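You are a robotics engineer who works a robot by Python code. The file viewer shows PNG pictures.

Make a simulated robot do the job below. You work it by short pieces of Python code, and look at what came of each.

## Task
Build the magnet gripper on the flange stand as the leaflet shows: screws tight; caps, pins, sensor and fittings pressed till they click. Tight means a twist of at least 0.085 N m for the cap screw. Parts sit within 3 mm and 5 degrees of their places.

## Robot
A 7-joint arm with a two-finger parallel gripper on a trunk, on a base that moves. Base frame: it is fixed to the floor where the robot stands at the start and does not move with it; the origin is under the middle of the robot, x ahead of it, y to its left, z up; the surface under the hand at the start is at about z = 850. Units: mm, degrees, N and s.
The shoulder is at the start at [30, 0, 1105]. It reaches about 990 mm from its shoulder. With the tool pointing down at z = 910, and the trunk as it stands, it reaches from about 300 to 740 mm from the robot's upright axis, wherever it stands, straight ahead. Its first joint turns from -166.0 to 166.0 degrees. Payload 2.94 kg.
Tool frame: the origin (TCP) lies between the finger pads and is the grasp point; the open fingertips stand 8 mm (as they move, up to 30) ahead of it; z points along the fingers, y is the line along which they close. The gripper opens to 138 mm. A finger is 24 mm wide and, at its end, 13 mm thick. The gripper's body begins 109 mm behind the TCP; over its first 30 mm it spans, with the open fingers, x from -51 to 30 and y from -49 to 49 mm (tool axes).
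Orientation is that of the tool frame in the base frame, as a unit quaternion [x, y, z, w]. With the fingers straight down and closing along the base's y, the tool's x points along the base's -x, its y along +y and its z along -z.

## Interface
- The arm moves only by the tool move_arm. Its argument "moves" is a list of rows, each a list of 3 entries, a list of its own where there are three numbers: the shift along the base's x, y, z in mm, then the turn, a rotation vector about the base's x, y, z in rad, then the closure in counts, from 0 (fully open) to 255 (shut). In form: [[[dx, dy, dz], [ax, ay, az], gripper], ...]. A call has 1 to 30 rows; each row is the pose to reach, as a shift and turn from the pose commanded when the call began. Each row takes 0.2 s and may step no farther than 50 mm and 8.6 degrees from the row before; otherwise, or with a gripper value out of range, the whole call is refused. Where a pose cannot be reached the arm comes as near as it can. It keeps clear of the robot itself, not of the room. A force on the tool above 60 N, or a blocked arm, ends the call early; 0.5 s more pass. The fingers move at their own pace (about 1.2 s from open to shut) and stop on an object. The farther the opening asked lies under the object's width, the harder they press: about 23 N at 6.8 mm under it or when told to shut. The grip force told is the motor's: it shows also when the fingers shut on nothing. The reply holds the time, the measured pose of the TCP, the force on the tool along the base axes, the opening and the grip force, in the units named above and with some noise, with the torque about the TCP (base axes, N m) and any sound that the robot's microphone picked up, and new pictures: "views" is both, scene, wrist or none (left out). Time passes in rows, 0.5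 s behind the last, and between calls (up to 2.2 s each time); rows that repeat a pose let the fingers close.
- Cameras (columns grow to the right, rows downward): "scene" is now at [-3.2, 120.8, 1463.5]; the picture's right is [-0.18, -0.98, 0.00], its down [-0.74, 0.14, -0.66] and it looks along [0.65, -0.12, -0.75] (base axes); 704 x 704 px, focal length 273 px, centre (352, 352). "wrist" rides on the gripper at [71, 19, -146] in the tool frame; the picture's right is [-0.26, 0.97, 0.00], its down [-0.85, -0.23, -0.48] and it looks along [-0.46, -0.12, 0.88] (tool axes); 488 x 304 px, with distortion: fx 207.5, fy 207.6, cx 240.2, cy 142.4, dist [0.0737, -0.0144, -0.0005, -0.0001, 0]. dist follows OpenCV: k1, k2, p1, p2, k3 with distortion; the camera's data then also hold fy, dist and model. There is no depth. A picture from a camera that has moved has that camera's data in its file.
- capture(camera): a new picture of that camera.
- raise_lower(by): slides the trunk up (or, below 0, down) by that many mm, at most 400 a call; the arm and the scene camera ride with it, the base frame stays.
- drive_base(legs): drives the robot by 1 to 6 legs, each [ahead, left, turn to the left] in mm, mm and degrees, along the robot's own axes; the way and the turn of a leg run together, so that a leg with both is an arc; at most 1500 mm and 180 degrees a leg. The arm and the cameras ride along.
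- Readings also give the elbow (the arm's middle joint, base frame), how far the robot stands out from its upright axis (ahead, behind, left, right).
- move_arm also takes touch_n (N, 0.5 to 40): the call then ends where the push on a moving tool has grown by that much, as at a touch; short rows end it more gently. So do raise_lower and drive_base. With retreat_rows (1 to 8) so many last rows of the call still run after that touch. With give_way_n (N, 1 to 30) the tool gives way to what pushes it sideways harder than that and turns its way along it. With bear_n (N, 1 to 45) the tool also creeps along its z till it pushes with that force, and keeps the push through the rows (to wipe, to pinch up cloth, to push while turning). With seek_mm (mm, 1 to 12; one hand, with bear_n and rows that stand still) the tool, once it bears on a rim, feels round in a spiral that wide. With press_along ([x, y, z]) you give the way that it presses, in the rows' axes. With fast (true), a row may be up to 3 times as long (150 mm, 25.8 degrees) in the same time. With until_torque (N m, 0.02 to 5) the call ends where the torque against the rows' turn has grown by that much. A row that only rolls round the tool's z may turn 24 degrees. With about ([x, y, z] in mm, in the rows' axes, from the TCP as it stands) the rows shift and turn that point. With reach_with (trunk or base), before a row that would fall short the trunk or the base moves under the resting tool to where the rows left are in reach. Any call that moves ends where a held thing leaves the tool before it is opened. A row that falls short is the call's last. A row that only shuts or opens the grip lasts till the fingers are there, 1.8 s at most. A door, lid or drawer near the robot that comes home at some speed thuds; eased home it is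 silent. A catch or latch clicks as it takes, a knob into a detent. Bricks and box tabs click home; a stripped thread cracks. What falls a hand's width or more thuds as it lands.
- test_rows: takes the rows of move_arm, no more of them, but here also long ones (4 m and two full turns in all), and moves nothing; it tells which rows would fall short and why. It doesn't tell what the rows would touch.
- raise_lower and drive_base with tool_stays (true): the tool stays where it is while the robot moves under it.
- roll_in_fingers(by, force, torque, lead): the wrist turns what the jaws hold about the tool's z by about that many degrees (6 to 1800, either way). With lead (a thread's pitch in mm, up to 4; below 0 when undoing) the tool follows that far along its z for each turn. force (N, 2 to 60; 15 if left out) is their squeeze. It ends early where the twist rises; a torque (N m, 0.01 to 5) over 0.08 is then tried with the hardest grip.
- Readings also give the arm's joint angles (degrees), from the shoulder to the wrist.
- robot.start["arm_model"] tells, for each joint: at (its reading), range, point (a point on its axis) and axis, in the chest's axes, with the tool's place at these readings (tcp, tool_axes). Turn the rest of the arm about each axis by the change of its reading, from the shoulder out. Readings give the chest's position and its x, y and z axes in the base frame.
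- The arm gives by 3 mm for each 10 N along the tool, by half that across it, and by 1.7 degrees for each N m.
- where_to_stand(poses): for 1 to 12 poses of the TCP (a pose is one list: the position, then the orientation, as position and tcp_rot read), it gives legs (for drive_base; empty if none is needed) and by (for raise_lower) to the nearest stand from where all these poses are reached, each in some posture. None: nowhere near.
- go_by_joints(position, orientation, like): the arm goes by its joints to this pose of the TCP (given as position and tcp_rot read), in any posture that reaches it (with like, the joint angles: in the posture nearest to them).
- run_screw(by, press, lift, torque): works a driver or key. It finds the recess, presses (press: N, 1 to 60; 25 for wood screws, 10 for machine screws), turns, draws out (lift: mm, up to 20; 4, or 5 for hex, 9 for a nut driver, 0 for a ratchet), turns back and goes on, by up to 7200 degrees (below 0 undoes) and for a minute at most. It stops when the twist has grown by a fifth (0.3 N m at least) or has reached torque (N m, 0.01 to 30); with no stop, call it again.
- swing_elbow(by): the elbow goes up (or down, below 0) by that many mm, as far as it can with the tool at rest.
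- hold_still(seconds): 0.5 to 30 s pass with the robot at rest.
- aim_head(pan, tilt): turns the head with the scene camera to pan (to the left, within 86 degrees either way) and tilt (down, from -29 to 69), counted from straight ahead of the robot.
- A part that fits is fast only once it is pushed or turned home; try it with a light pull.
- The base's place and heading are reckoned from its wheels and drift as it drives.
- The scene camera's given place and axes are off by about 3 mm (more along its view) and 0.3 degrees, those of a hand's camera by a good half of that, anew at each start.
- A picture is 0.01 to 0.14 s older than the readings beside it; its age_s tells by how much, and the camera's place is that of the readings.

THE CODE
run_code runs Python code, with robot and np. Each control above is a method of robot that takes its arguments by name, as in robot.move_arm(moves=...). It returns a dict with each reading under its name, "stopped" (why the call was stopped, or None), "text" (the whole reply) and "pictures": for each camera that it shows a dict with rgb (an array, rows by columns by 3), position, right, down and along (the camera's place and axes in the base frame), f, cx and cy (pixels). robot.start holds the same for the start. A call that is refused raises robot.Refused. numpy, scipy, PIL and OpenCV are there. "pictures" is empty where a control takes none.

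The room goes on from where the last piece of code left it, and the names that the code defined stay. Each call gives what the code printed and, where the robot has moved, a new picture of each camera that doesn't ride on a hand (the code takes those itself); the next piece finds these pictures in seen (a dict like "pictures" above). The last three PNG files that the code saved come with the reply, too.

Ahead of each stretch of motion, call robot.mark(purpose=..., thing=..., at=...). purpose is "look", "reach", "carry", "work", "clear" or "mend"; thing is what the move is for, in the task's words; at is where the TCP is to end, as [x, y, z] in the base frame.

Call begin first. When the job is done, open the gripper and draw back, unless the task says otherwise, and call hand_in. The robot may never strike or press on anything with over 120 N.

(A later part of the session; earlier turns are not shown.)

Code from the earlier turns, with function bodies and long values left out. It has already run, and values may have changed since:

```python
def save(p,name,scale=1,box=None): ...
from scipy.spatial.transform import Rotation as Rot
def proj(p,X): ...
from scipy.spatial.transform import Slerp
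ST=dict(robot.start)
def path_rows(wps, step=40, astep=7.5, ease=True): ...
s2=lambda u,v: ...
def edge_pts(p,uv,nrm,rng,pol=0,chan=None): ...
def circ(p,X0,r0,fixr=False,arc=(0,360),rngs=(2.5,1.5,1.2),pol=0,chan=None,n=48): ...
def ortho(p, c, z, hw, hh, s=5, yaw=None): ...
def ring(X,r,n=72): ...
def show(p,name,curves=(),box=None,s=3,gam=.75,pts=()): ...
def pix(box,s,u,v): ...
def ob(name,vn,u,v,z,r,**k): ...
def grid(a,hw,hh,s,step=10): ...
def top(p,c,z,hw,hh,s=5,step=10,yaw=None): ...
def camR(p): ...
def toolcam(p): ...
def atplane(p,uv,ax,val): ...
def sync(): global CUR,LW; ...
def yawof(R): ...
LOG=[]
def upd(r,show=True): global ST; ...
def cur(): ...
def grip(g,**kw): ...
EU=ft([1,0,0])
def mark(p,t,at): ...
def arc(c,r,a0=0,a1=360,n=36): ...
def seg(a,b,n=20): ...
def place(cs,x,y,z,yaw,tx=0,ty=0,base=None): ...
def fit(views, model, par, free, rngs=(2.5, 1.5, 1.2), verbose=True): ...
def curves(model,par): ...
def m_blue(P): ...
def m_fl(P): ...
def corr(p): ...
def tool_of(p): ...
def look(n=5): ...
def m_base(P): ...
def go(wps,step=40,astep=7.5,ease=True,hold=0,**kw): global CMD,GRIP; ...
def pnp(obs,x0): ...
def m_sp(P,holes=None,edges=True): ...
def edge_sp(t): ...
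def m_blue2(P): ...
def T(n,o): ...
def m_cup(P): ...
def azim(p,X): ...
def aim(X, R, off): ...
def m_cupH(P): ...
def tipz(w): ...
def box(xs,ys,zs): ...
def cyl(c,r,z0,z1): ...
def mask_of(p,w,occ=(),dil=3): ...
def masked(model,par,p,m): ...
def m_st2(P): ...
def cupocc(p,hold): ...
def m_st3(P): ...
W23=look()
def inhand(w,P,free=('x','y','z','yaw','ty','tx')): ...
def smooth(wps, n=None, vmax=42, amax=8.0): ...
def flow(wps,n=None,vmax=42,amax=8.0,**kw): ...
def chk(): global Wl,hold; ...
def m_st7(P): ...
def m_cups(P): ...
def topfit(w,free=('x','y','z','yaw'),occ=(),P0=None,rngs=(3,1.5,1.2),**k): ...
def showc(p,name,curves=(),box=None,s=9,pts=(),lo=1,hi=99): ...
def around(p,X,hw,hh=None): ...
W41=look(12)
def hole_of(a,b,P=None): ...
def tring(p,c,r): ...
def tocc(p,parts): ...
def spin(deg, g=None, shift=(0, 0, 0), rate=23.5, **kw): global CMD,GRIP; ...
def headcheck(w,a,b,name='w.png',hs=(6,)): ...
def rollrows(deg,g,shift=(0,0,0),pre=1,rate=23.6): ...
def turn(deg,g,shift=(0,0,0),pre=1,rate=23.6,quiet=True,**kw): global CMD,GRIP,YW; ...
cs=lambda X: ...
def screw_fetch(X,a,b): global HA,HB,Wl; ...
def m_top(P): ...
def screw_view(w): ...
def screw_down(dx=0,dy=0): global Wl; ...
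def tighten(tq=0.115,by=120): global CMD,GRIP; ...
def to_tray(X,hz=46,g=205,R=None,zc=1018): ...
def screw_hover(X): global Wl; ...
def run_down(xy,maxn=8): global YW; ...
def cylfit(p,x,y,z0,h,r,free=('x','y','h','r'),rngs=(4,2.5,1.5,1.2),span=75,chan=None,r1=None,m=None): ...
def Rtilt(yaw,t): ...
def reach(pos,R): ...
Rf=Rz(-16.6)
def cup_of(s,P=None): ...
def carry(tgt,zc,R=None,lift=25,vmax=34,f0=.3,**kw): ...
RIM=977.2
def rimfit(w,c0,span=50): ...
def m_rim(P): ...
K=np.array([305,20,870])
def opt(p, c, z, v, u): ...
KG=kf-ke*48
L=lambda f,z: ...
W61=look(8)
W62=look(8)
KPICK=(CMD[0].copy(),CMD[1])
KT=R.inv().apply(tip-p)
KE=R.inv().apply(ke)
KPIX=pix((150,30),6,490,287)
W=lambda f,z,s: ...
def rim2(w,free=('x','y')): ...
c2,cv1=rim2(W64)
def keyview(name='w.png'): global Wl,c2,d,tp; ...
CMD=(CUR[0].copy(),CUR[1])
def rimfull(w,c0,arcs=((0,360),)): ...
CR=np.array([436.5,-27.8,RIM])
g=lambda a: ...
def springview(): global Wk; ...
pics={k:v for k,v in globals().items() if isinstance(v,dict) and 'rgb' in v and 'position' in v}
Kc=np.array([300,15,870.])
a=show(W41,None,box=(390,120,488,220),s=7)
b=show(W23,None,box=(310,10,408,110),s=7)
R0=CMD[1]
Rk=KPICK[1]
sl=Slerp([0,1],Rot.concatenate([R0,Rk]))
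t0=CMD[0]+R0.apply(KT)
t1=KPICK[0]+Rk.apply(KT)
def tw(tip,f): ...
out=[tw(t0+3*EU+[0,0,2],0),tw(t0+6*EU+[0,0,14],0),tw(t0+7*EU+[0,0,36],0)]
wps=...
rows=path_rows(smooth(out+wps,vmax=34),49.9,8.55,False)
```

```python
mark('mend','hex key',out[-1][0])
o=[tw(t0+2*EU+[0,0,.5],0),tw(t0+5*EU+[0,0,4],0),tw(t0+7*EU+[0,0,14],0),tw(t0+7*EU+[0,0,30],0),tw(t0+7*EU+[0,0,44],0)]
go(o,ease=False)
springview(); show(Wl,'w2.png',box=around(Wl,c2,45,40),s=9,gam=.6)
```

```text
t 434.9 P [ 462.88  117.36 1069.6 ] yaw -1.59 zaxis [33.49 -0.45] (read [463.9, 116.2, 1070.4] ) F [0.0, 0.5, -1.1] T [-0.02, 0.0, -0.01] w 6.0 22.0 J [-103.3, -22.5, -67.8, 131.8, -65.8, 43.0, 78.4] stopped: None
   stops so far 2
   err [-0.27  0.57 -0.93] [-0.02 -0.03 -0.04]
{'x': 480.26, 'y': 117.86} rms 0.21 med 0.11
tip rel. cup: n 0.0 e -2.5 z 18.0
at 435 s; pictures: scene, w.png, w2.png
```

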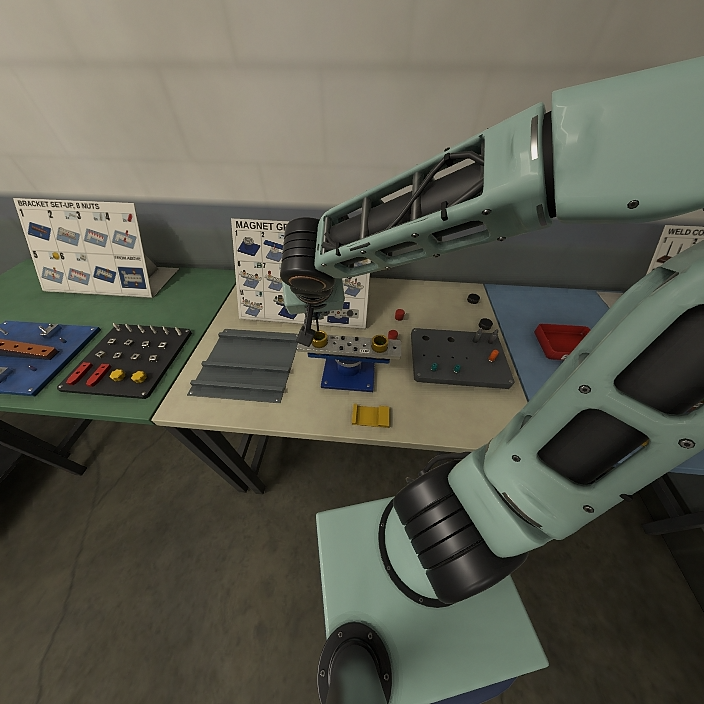

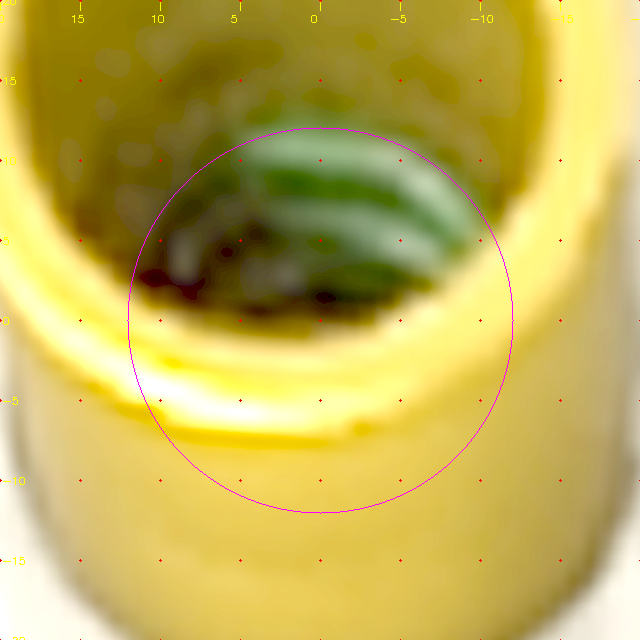

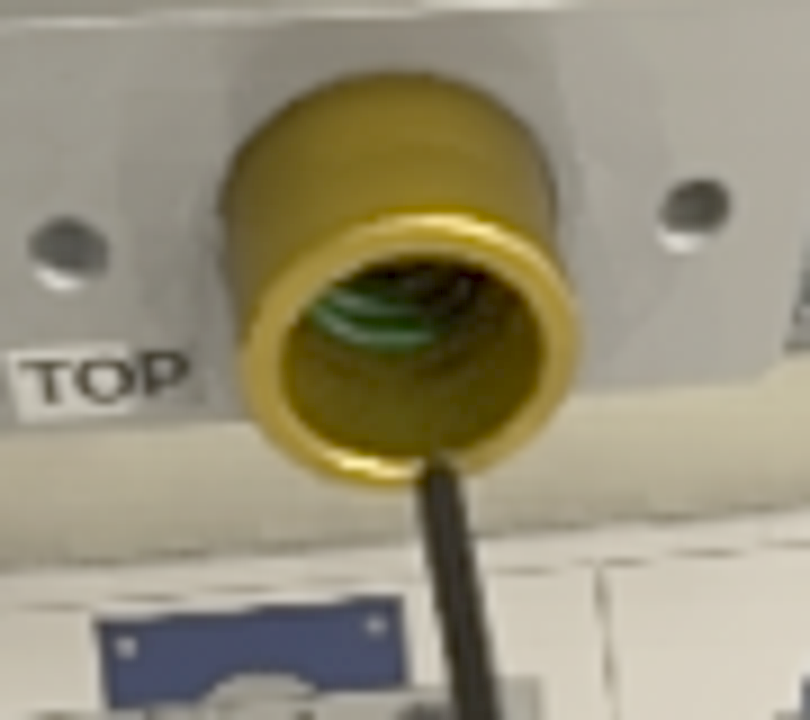

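```python
mark('carry','hex key',KPICK[0])
flow(wps[1:],vmax=34)
w=look(5); show(w,'w.png',s=2,curves=[np.array([t1,t1-Rk.apply(KE)*80])])
```

```text
t 438.9 P [278.46   7.44 907.81] yaw -97.85 zaxis [ 4.81 36.46] (read [278.1, 5.6, 907.7] ) F [0.4, 0.8, -0.2] T [0.0, 0.0, -0.01] w 5.4 21.7 J [-74.7, -61.1, -98.5, 144.8, -33.7, 42.4, 103.4] stopped: None
   stops so far 2
   err [0.98 0.47 0.14] [-0.04  0.17 -0.09]
at 439 s; pictures: scene, w.png
```

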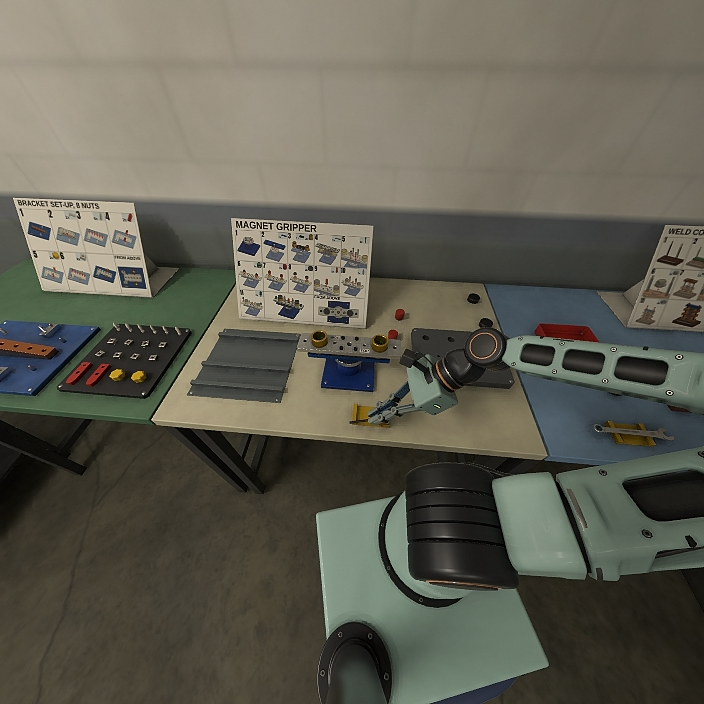

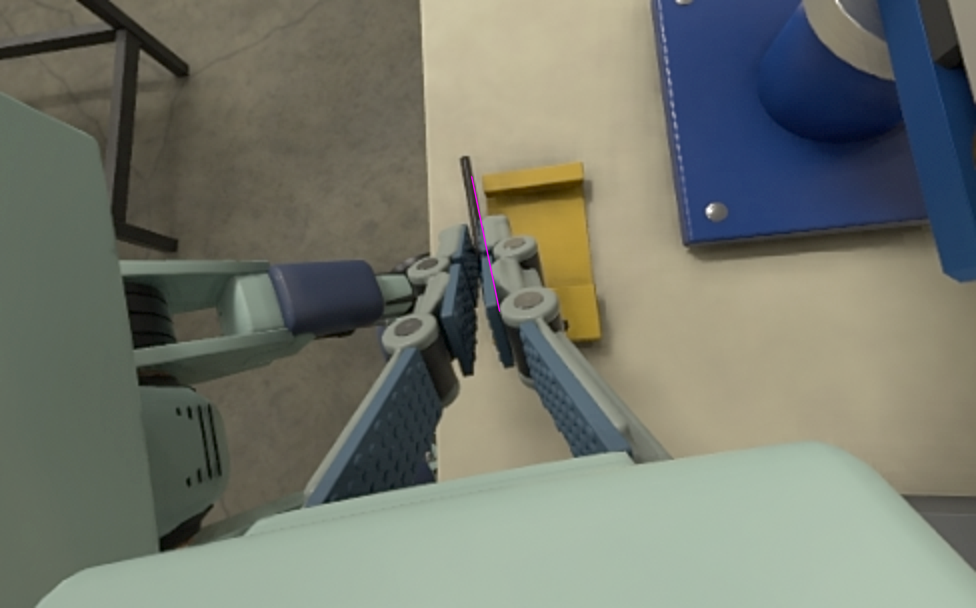

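```python
tgt=KPICK[0]+[-1.8,0,.6]
mark('carry','hex key',tgt)
r=go([(tgt+[0,0,10],Rk),(tgt+[0,0,3],Rk),(tgt,Rk)],ease=False,touch_n=4)
w=look(4); a=show(w,None,box=(180,40,330,200),s=4); b=show(W62,None,box=(180,40,330,200),s=4); save(np.hstack([a,b]),'w.png')
```

```text
t 440.4 P [277.25   7.71 891.45] yaw -97.76 zaxis [ 4.78 36.41] (read [276.1, 8.1, 890.5] ) F [-0.1, -0.7, 0.2] T [0.0, -0.03, -0.01] w 5.4 21.6 J [-76.4, -61.3, -102.3, 145.2, -35.8, 39.8, 102.8] stopped: stopped in row 3: the force on the tool changed by as much as was asked; the commanded pose now lies on the row's line, as far along as the tool got
   stops so far 2
   stopped in row 3 the force on the tool changed by as much as was asked; the commanded pose now lies on the row's line, as far along as the tool got
   err [0.96 0.74 0.  ] [-0.12  0.16 -0.02]
at 440 s; pictures: scene, w.png
```

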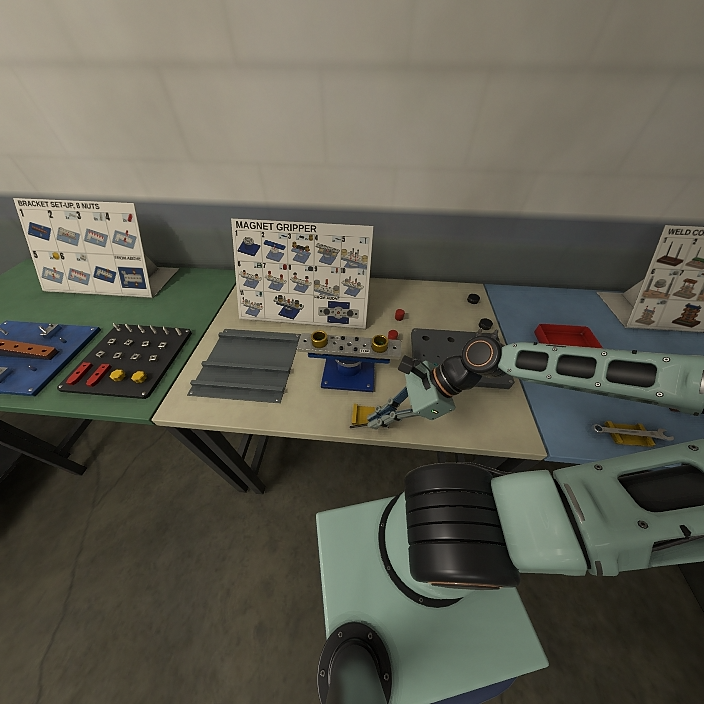

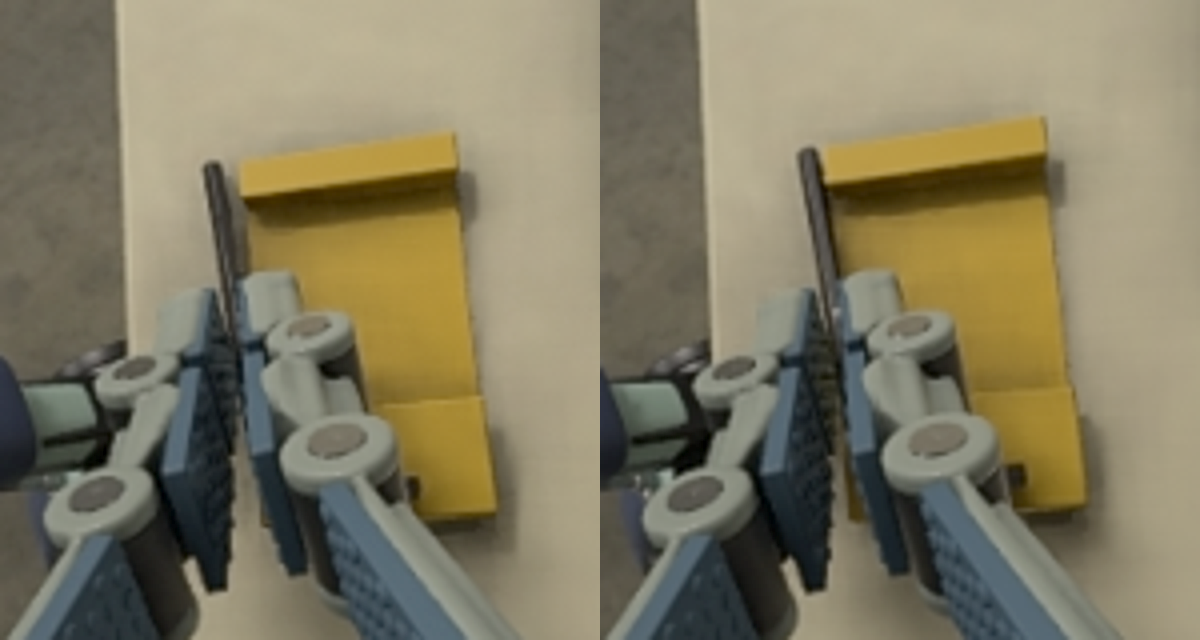

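```python
tgt=CMD[0]+[1.5,0,-3.5]
mark('carry','hex key',tgt)
go([((CMD[0]+tgt)/2,),(tgt,)],ease=False,touch_n=8)
mark('clear','hex key',CMD[0])
grip(212)
w=look(4); a=show(w,None,box=(180,40,330,200),s=4); b=show(W62,None,box=(180,40,330,200),s=4); save(np.hstack([a,b]),'w.png')
```

```text
t 441.3 P [276.68  10.18 890.89] yaw -97.80 zaxis [ 4.72 36.55] (read [276.8, 7.9, 890.3] ) F [-0.8, 0.9, 3.1] T [0.11, -0.04, 0.0] w 5.9 21.8 J [-76.8, -61.5, -102.7, 144.9, -35.8, 39.7, 102.6] stopped: None
   stops so far 2
   err [-1.1   3.22  2.94] [0.05 0.21 0.  ]
t 442.2 P [278.54   7.33 889.62] yaw -97.75 zaxis [ 4.81 36.38] (read [276.9, 7.8, 890.3] ) F [-1.0, 0.3, 1.5] T [0.03, -0.02, 0.02] w 22.9 0.0 J [-76.8, -61.3, -102.6, 145.0, -35.8, 39.6, 102.8] stopped: None
   mean force [-0.26, 0.26, 0.04]
   stops so far 2
   err [0.75 0.36 1.67] [-0.15  0.13 -0.04]
at 442 s; pictures: scene, w.png
```

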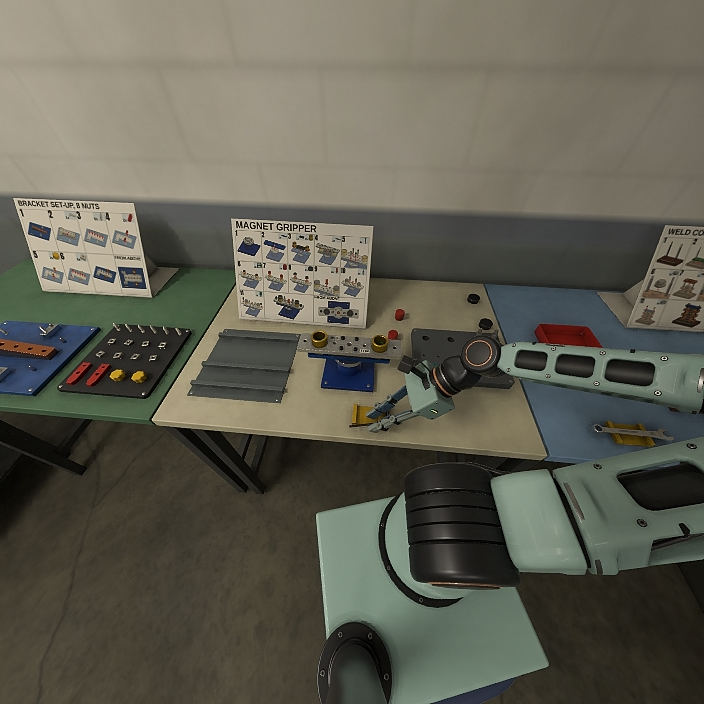

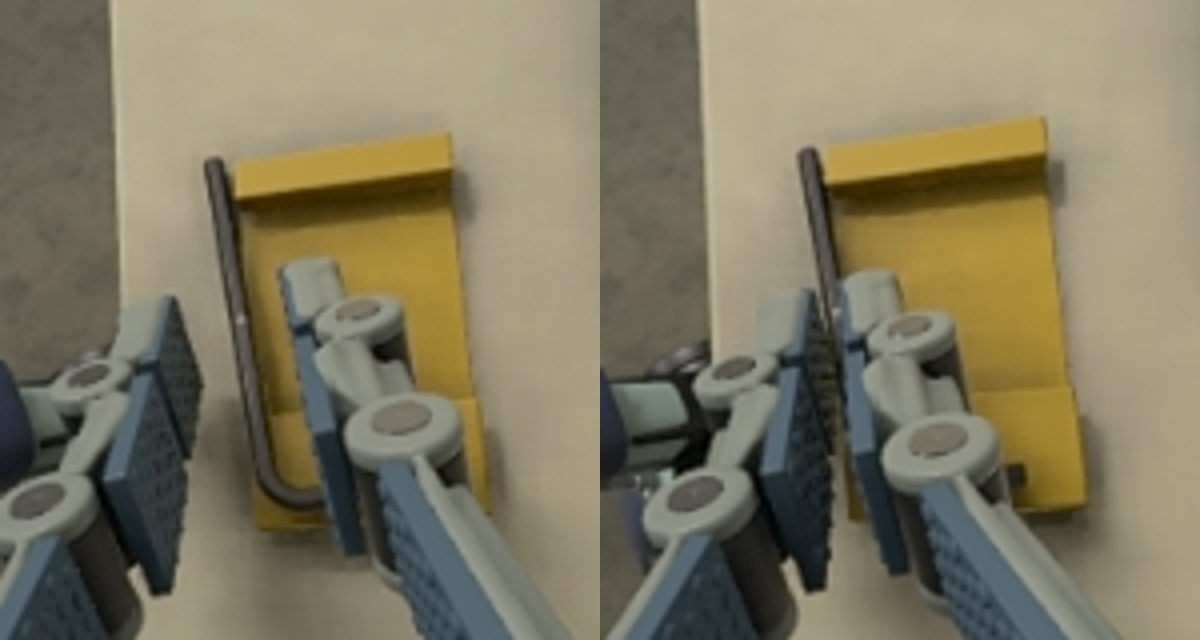

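```python
M1=np.array([550.3,-107,850]); M2=np.array([639.8,-158.6,850])
GZ=850+26.5-8+30.2   # TCP height for a grip on the top 8 mm
c=CMD[0].copy(); sl=Slerp([0,1],Rot.concatenate([CMD[1],Rf])); hov=np.r_[M1[:2],GZ+34]
wps=[(c+[0,0,30],CMD[1],212),(c+[14,-10,85],sl(.15),212),([345,-35,1028],sl(.45),190),([440,-68,1040],sl(.8),168),([525,-100,1005],sl(.97),168),(hov,Rf,168)]
rows=path_rows(smooth(wps),49.9,8.55,False); t=robot.test_rows(moves=rows)['text']; print(len(rows),t)
if t.startswith('every row'):
    mark('reach','magnet',np.r_[M1[:2],GZ]); flow(wps)
    Wm=look(5); Pm,cv=cylfit(Wm,M1[0],M1[1],850,26.5,14,m=mask_of(Wm,ST['width'],[])); show(Wm,'w.png',cv,box=around(Wm,M1+[0,0,13],60,50),s=7)
```

```text
17 every row is in reach
t 446.0 P [ 551.08 -107.16  932.79] yaw -16.47 zaxis [ 0.05 -0.05] (read [551.3, -107.1, 934.5] ) F [0.0, -0.8, -0.1] T [-0.01, -0.04, -0.02] w 46.9 0.1 J [-122.7, -64.9, -99.8, 92.3, -65.0, 80.0, 47.1] stopped: None
   stops so far 2
   err [ 0.78 -0.16  0.09] [-0.05 -0.05  0.13]
{'x': 549.92, 'y': -106.6, 'h': 28.5, 'r': 13.89} rms 0.23 med 0.12
at 446 s; pictures: scene, w.png
```

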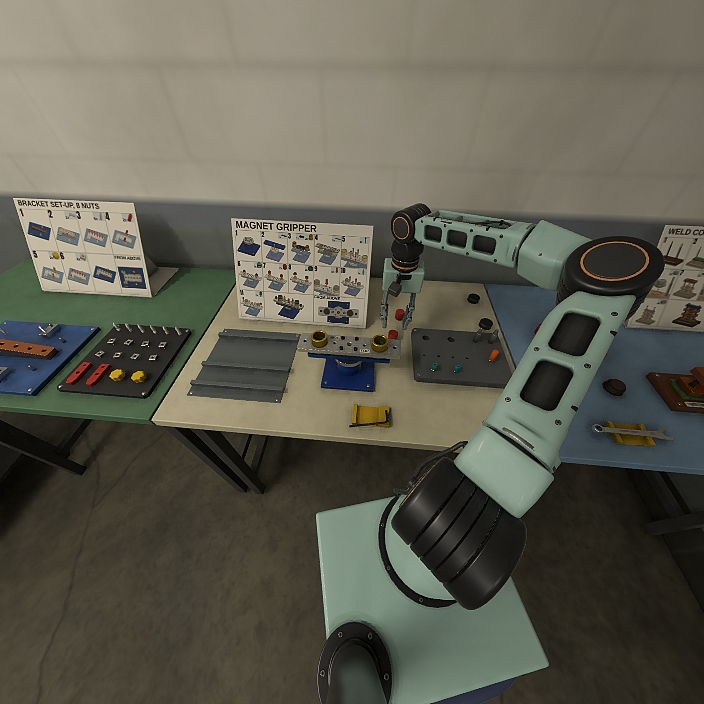

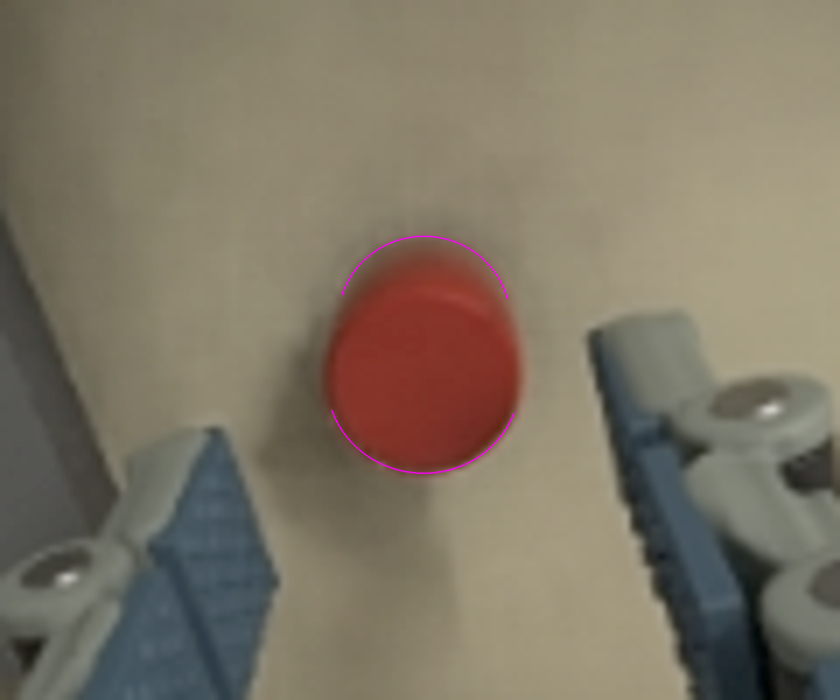

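```python
pics={k:v for k,v in globals().items() if isinstance(v,dict) and 'rgb' in v and 'position' in v and k.startswith('W')}
ims=[]
for k,v in pics.items():
    uv=proj(v,(M1+[0,0,13])[None])[0]; H,Wd=v['rgb'].shape[:2]; dist=np.linalg.norm(v['position']-M1)
    if 30<uv[0]<Wd-30 and 30<uv[1]<215 and (M1-v['position'])@v['along']>0:
        px=v['rgb'][int(uv[1]),int(uv[0])].astype(int)
        if px[0]>1.6*px[1]:
            print(k,np.round(v['position']),round(dist))
            ims.append(show(v,None,[ring((M1[0],M1[1],850),14),ring((M1[0],M1[1],876.5),14)],box=around(v,M1+[0,0,13],22,22),s=7))
ims=ims[-12:]
while len(ims)%4: ims.append(ims[0]*0)
save(np.vstack([np.hstack(ims[i:i+4]) for i in range(0,len(ims),4)]),'w.png')
```

```text
W2 [ 478.  355. 1146.] 554
W6 [ 450.  178. 1150.] 426
W15 [ 475. -255. 1112.] 310
W16 [ 480. -262. 1062.] 272
W20 [ 458. -334. 1099.] 349
W22 [ 398.  -88. 1144.] 331
W23 [ 397.  -89. 1127.] 317
W24 [ 397.  -89. 1127.] 317
Wl [ 322.  140. 1147.] 449
W46 [ 518.  120. 1132.] 364
W47 [ 404. -272. 1083.] 321
W50 [ 397.   24. 1132.] 346
W52 [ 374.   11. 1168.] 382
W53 [ 372.   12. 1153.] 371
W54 [ 374.   11. 1154.] 371
W57 [ 386.  165. 1150.] 437
W58 [ 387.  166. 1138.] 429
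W59 [ 386.  165. 1138.] 429
W60 [ 473.  125. 1162.] 396
W63 [ 322.  131. 1138.] 438
W64 [ 323.  129. 1133.] 433
Wk [ 322.  140. 1147.] 449
Wm [ 490.  -68. 1078.] 239
at 446 s; pictures: w.png
```

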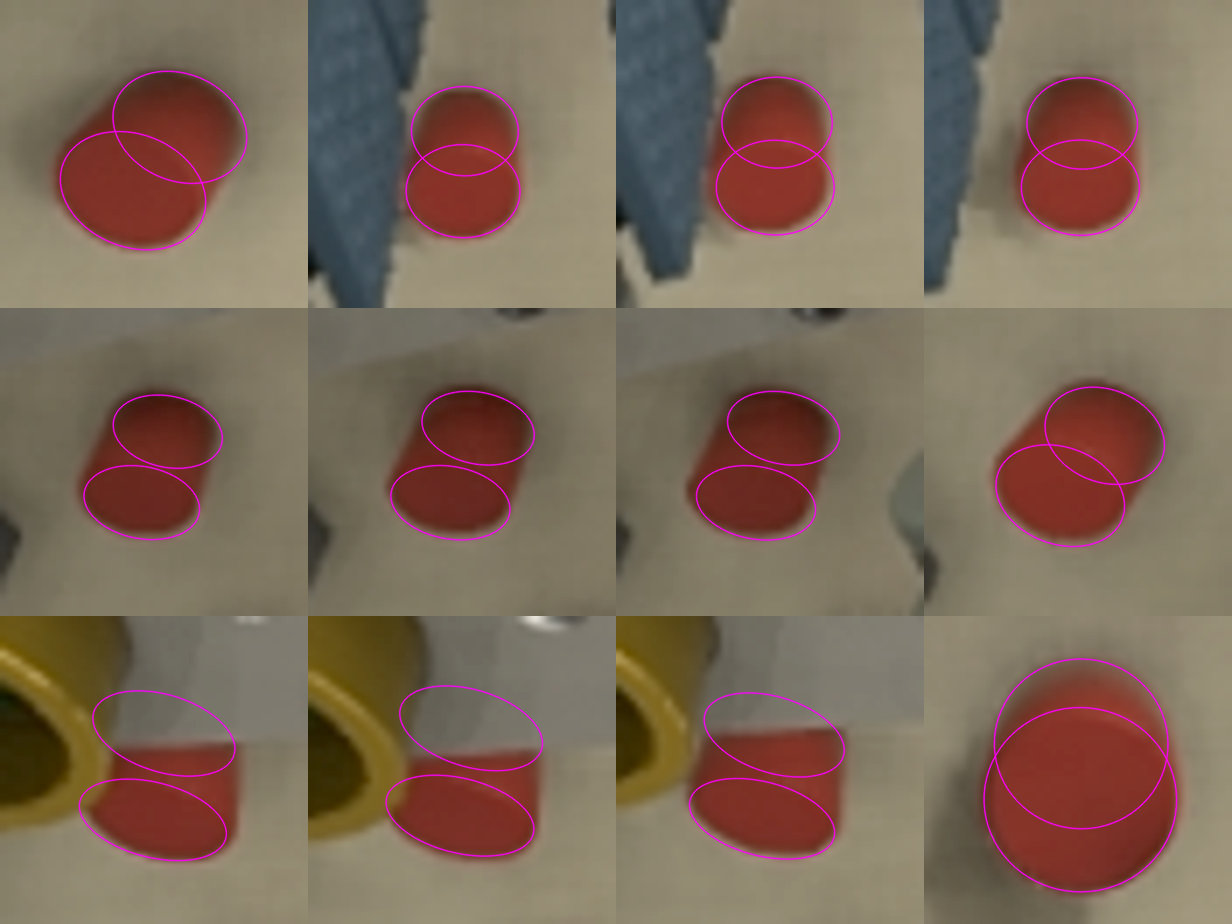

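```python
p_,R_=tool_of(Wm); d=np.r_[Pm['x'],Pm['y']]-p_[:2]; print(d)
tgt=np.r_[CMD[0][:2]+d*.7,GZ]
mark('reach','magnet',tgt)
go([(tgt+[0,0,12],Rf,176),(tgt,Rf,180)],step=24)
grip(255)
Wg=look(5); p_,R_=tool_of(Wg)
Pg,cv=cylfit(Wg,M1[0],M1[1],850,27,14,free=('x','y'),m=mask_of(Wg,ST['width'],[])); show(Wg,'w.png',cv+[ring((Pg['x'],Pg['y'],877),14)],box=around(Wg,M1+[0,0,13],60,50),s=7)
print('in tool',R_.inv().apply(np.r_[Pg['x'],Pg['y'],850]-p_))
```

```text
[-1.16  0.56]
t 446.7 P [ 551.4 -104.   898.4] yaw -16.53 zaxis [0.12 0.04] (read [551.7, -106.3, 899.4] ) F [0.6, 0.0, 0.0] T [-0.03, -0.01, 0.0] w 41.0 0.0 J [-123.4, -67.1, -102.7, 93.7, -67.4, 76.7, 48.5] stopped: None
   stops so far 2
   err [ 1.91  2.61 -0.3 ] [ 0.04 -0.12  0.07]
t 447.5 P [ 552.2  -104.81  898.45] yaw -16.48 zaxis [0.14 0.01] (read [551.9, -106.2, 899.3] ) F [0.0, -0.5, 0.2] T [0.01, 0.01, 0.0] w 29.6 23.3 J [-123.3, -67.1, -102.6, 93.7, -67.4, 76.7, 48.4] stopped: None
   mean force [-0.02, -0.07, 0.53]
   stops so far 2
   err [ 2.72  1.8  -0.25] [ 0.01 -0.14  0.12]
{'x': 551.96, 'y': -104.31} rms 0.35 med 0.17
in tool [ 0.49  0.37 48.45]
at 448 s; pictures: scene, w.png
```

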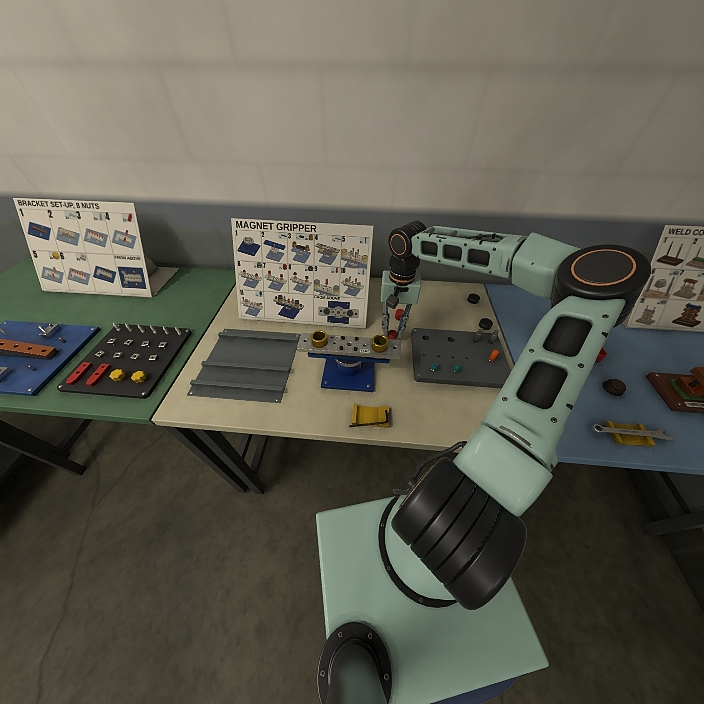

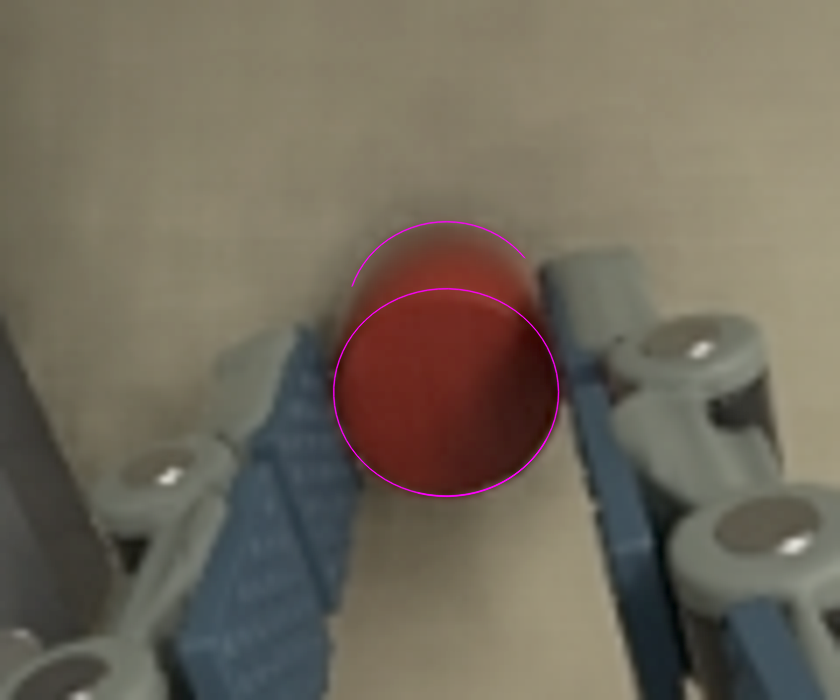

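```python
MB=R_.inv().apply(np.r_[Pg['x'],Pg['y'],850]-p_)   # magnet's bottom centre in the tool frame
tgt=np.r_[CR[:2],RIM+9]-Rf.apply(MB); c=CMD[0].copy()
mark('carry','magnet',tgt-[0,0,25])
L=lambda f,z:np.r_[(c+(tgt-c)*f)[:2],z]
flow([(L(0,c[2]+25),),(L(.12,c[2]+85),),(L(.45,tgt[2]+4),),(L(.85,tgt[2]+9),),(tgt,)],vmax=32)
Wh=look(6); p_,R_=tool_of(Wh); mb=p_+R_.apply(MB)
c2,cv=rimfit(Wh,CR); print('magnet-cup',mb-c2)
show(Wh,'w.png',cv+[ring(mb,14),ring(mb+[0,0,27],14)],box=around(Wh,c2,60,50),s=8)
```

```text
t 449.8 P [ 436.76  -26.22 1036.6 ] yaw -16.62 zaxis [-0.03 -0.05] (read [437.2, -27.9, 1034.4] ) F [-0.5, 0.9, -1.9] T [-0.02, -0.01, 0.03] w 29.6 22.8 J [-111.4, -51.5, -82.2, 111.8, -51.5, 82.4, 59.9] stopped: None
   stops so far 2
   err [-0.1   2.07  1.95] [-0.05  0.03 -0.02]
{'x': 436.5, 'y': -28.44} rms 0.38 med 0.18
magnet-cup [-0.13  2.67 10.95]
at 450 s; pictures: scene, w.png
```

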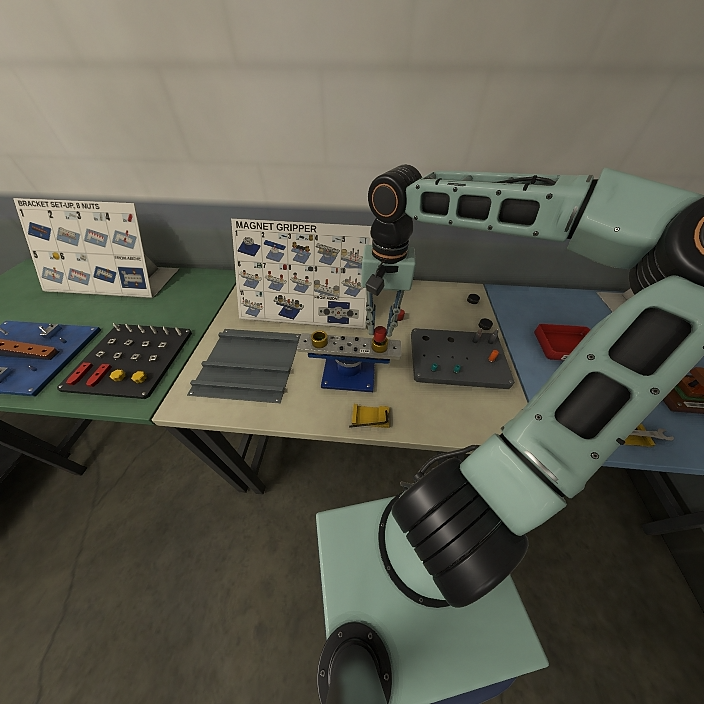

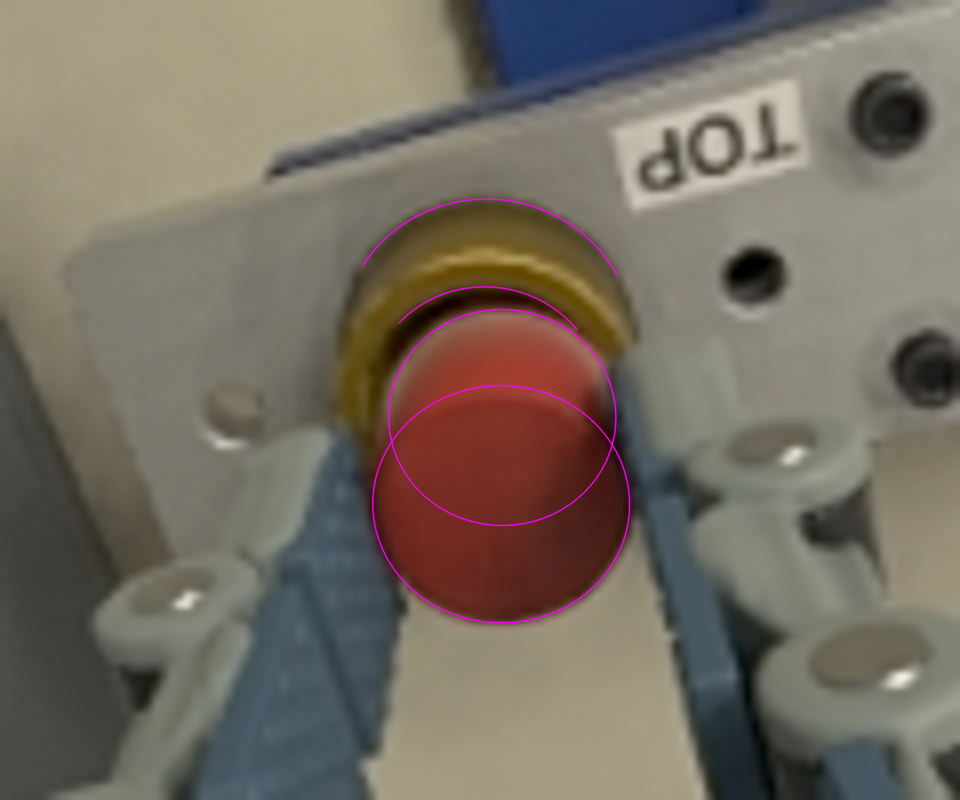

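```python
def magview(C):
    global Wh,mb,c2
    Wh=look(6); p_,R_=tool_of(Wh); mb=p_+R_.apply(MB)
    c2,cv=rimfit(Wh,C); print('magnet-cup',mb-c2)
    show(Wh,'w.png',cv+[ring(mb,14),ring(mb+[0,0,27],14)],box=around(Wh,c2,60,50),s=8); return mb-c2
d=mb-c2; tgt=CMD[0]+[-d[0],-d[1]*.85,-6.5]
go([(CMD[0]+(tgt-CMD[0])*[.8,.8,.55],),(tgt,)],ease=False)
d=magview(CR)
```

```text
t 450.6 P [ 436.56  -27.93 1028.22] yaw -16.52 zaxis [-0.06  0.03] (read [437.9, -28.1, 1027.5] ) F [-0.2, -0.4, -1.0] T [0.03, 0.01, 0.02] w 29.6 22.9 J [-111.4, -51.8, -83.0, 112.4, -52.1, 81.6, 59.9] stopped: None
   stops so far 2
   err [-0.43  2.63  0.07] [0.03 0.06 0.08]
{'x': 437.57, 'y': -28.13} rms 0.59 med 0.33
magnet-cup [-1.42  0.72  2.57]
at 451 s; pictures: scene, w.png
```

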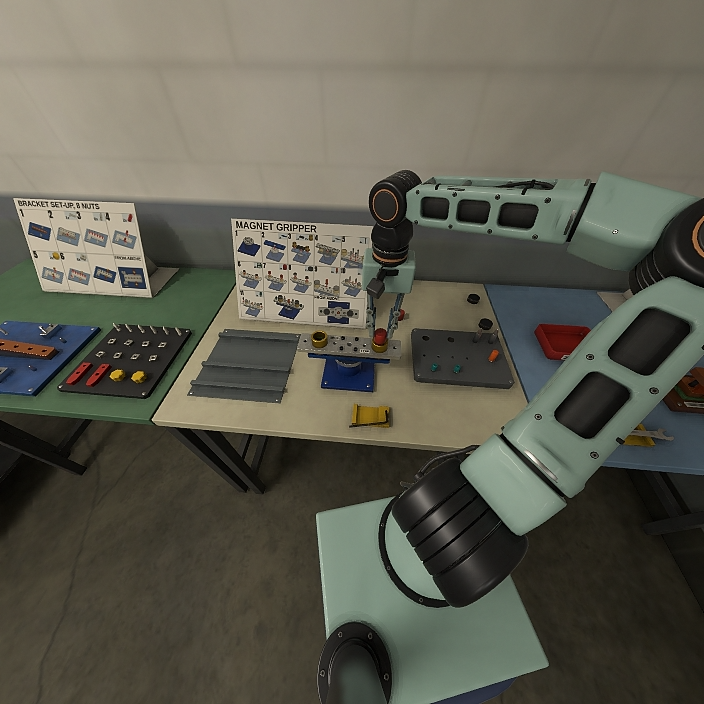

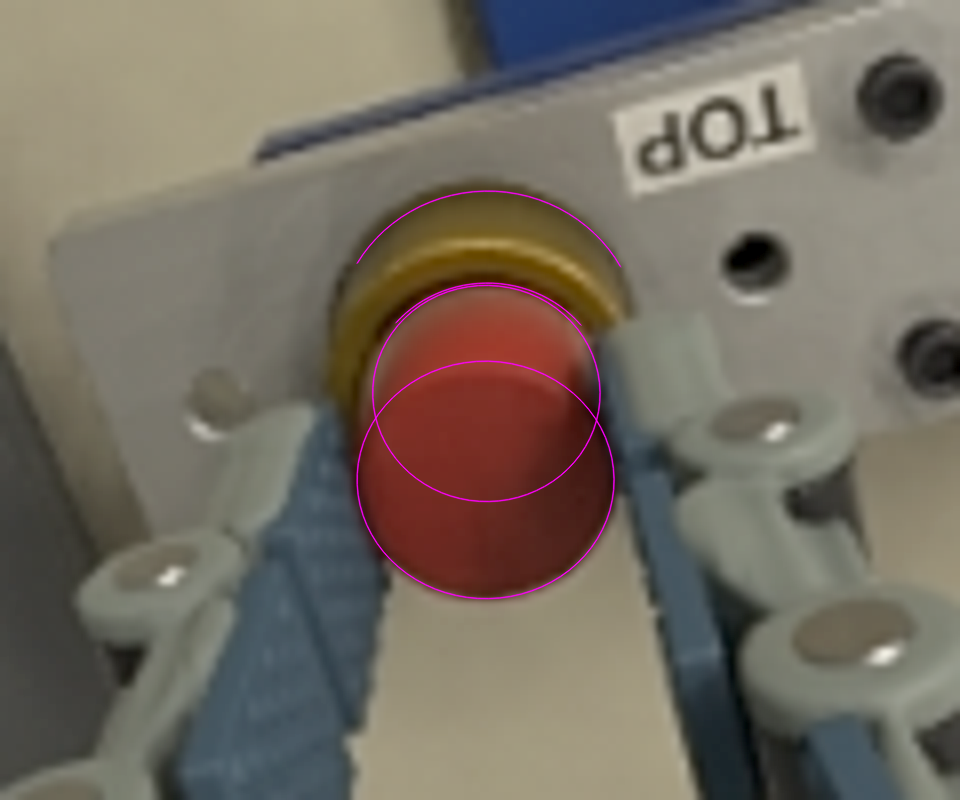

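```python
c=CMD[0].copy()
r=go([(c+[.2,-.3,-z],) for z in (3,6,10,14,17,19,20)],ease=False,touch_n=4)
d=magview(CR)
```

```text
t 452.4 P [ 436.81  -29.37 1012.08] yaw -16.58 zaxis [-0.18  0.03] (read [436.8, -30.8, 1012.6] ) F [-0.8, -0.7, -0.5] T [0.04, 0.02, 0.02] w 29.6 22.9 J [-111.9, -53.1, -84.5, 113.6, -53.8, 80.2, 60.7] stopped: stopped in row 7: the force on the tool changed by as much as was asked; the commanded pose now lies on the row's line, as far along as the tool got
   stops so far 2
   stopped in row 7 the force on the tool changed by as much as was asked; the commanded pose now lies on the row's line, as far along as the tool got
   err [-0.38  1.49  0.  ] [0.03 0.18 0.02]
{'x': 435.9, 'y': -28.57} rms 0.19 med 0.07
magnet-cup [  0.4   -0.28 -13.56]
at 452 s; pictures: scene, w.png
```

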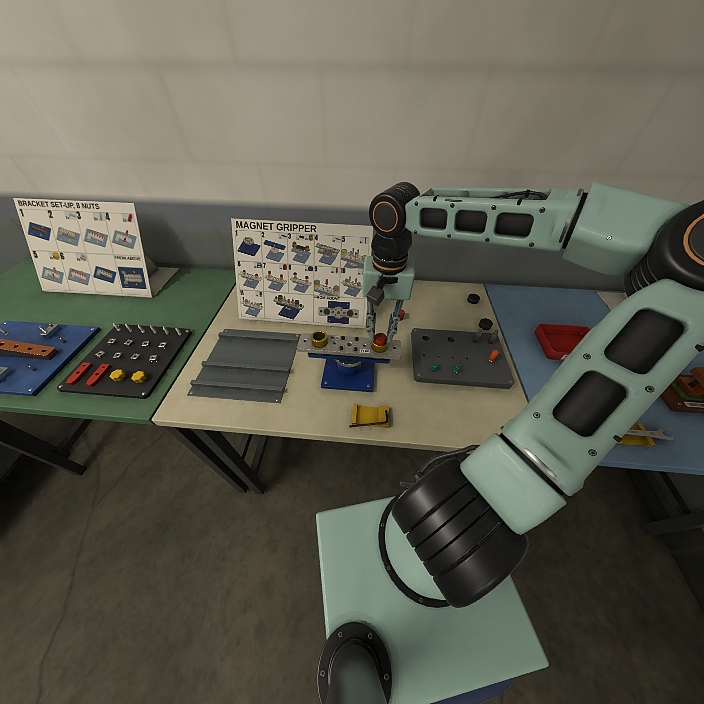

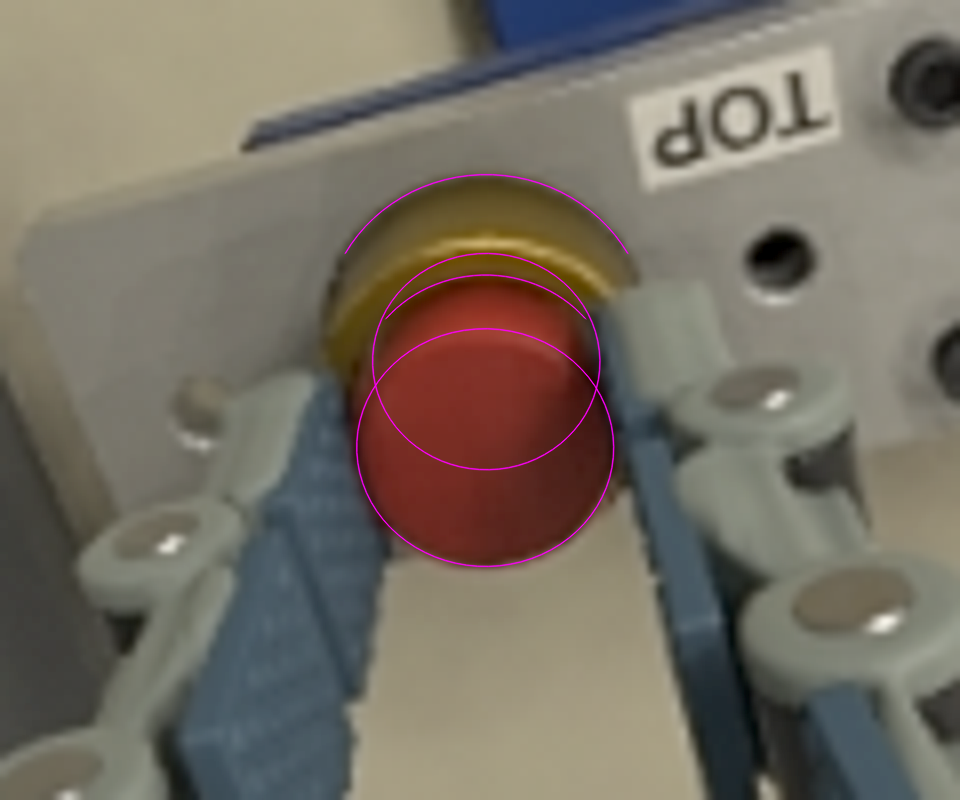

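```python
mark('clear','magnet',CMD[0]+[0,0,25])
grip(180)
Wa=look(5); show(Wa,'w2.png',box=around(Wa,c2,60,50),s=7)
c=CMD[0].copy(); hov=np.r_[M2[:2],GZ+34]
L=lambda f,z:np.r_[(c+(hov-c)*f)[:2],z]
mark('reach','magnet',np.r_[M2[:2],GZ])
flow([(L(0,c[2]+18),Rf,180),(L(.12,c[2]+32),Rf,168),(L(.5,c[2]+15),Rf,168),(L(.93,hov[2]+28),Rf,168),(hov,Rf,168)])
Wm=look(5); Pm,cv=cylfit(Wm,M2[0],M2[1],850,27,14,free=('x','y'),m=mask_of(Wm,ST['width'],[])); show(Wm,'w.png',cv+[ring((Pm['x'],Pm['y'],877),14)],box=around(Wm,M2+[0,0,13],60,50),s=7)
print(np.r_[Pm['x'],Pm['y']]-tool_of(Wm)[0][:2])
```

```text
t 453.1 P [ 437.91  -28.76 1011.39] yaw -16.53 zaxis [-0.15  0.06] (read [438.3, -29.7, 1012.3] ) F [0.2, -0.8, -0.4] T [-0.01, 0.01, -0.01] w 40.9 0.1 J [-112.1, -53.1, -84.6, 113.4, -53.9, 80.2, 60.6] stopped: None
   mean force [-0.1, 0.2, -0.15]
   stops so far 2
   err [ 0.72  2.11 -0.69] [0.06 0.15 0.07]
t 455.4 P [ 641.21 -158.39  933.52] yaw -16.62 zaxis [-0.09  0.13] (read [640.8, -157.5, 932.3] ) F [-0.5, 0.3, -0.3] T [-0.04, 0.0, 0.0] w 46.9 0.1 J [-134.9, -70.8, -104.8, 63.7, -66.1, 86.1, 31.7] stopped: None
   stops so far 2
   err [1.41 0.21 0.82] [ 0.13  0.09 -0.02]
{'x': 641.91, 'y': -159.21} rms 0.40 med 0.22
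[ 0.7  -0.83]
at 455 s; pictures: scene, w2.png, w.png
```

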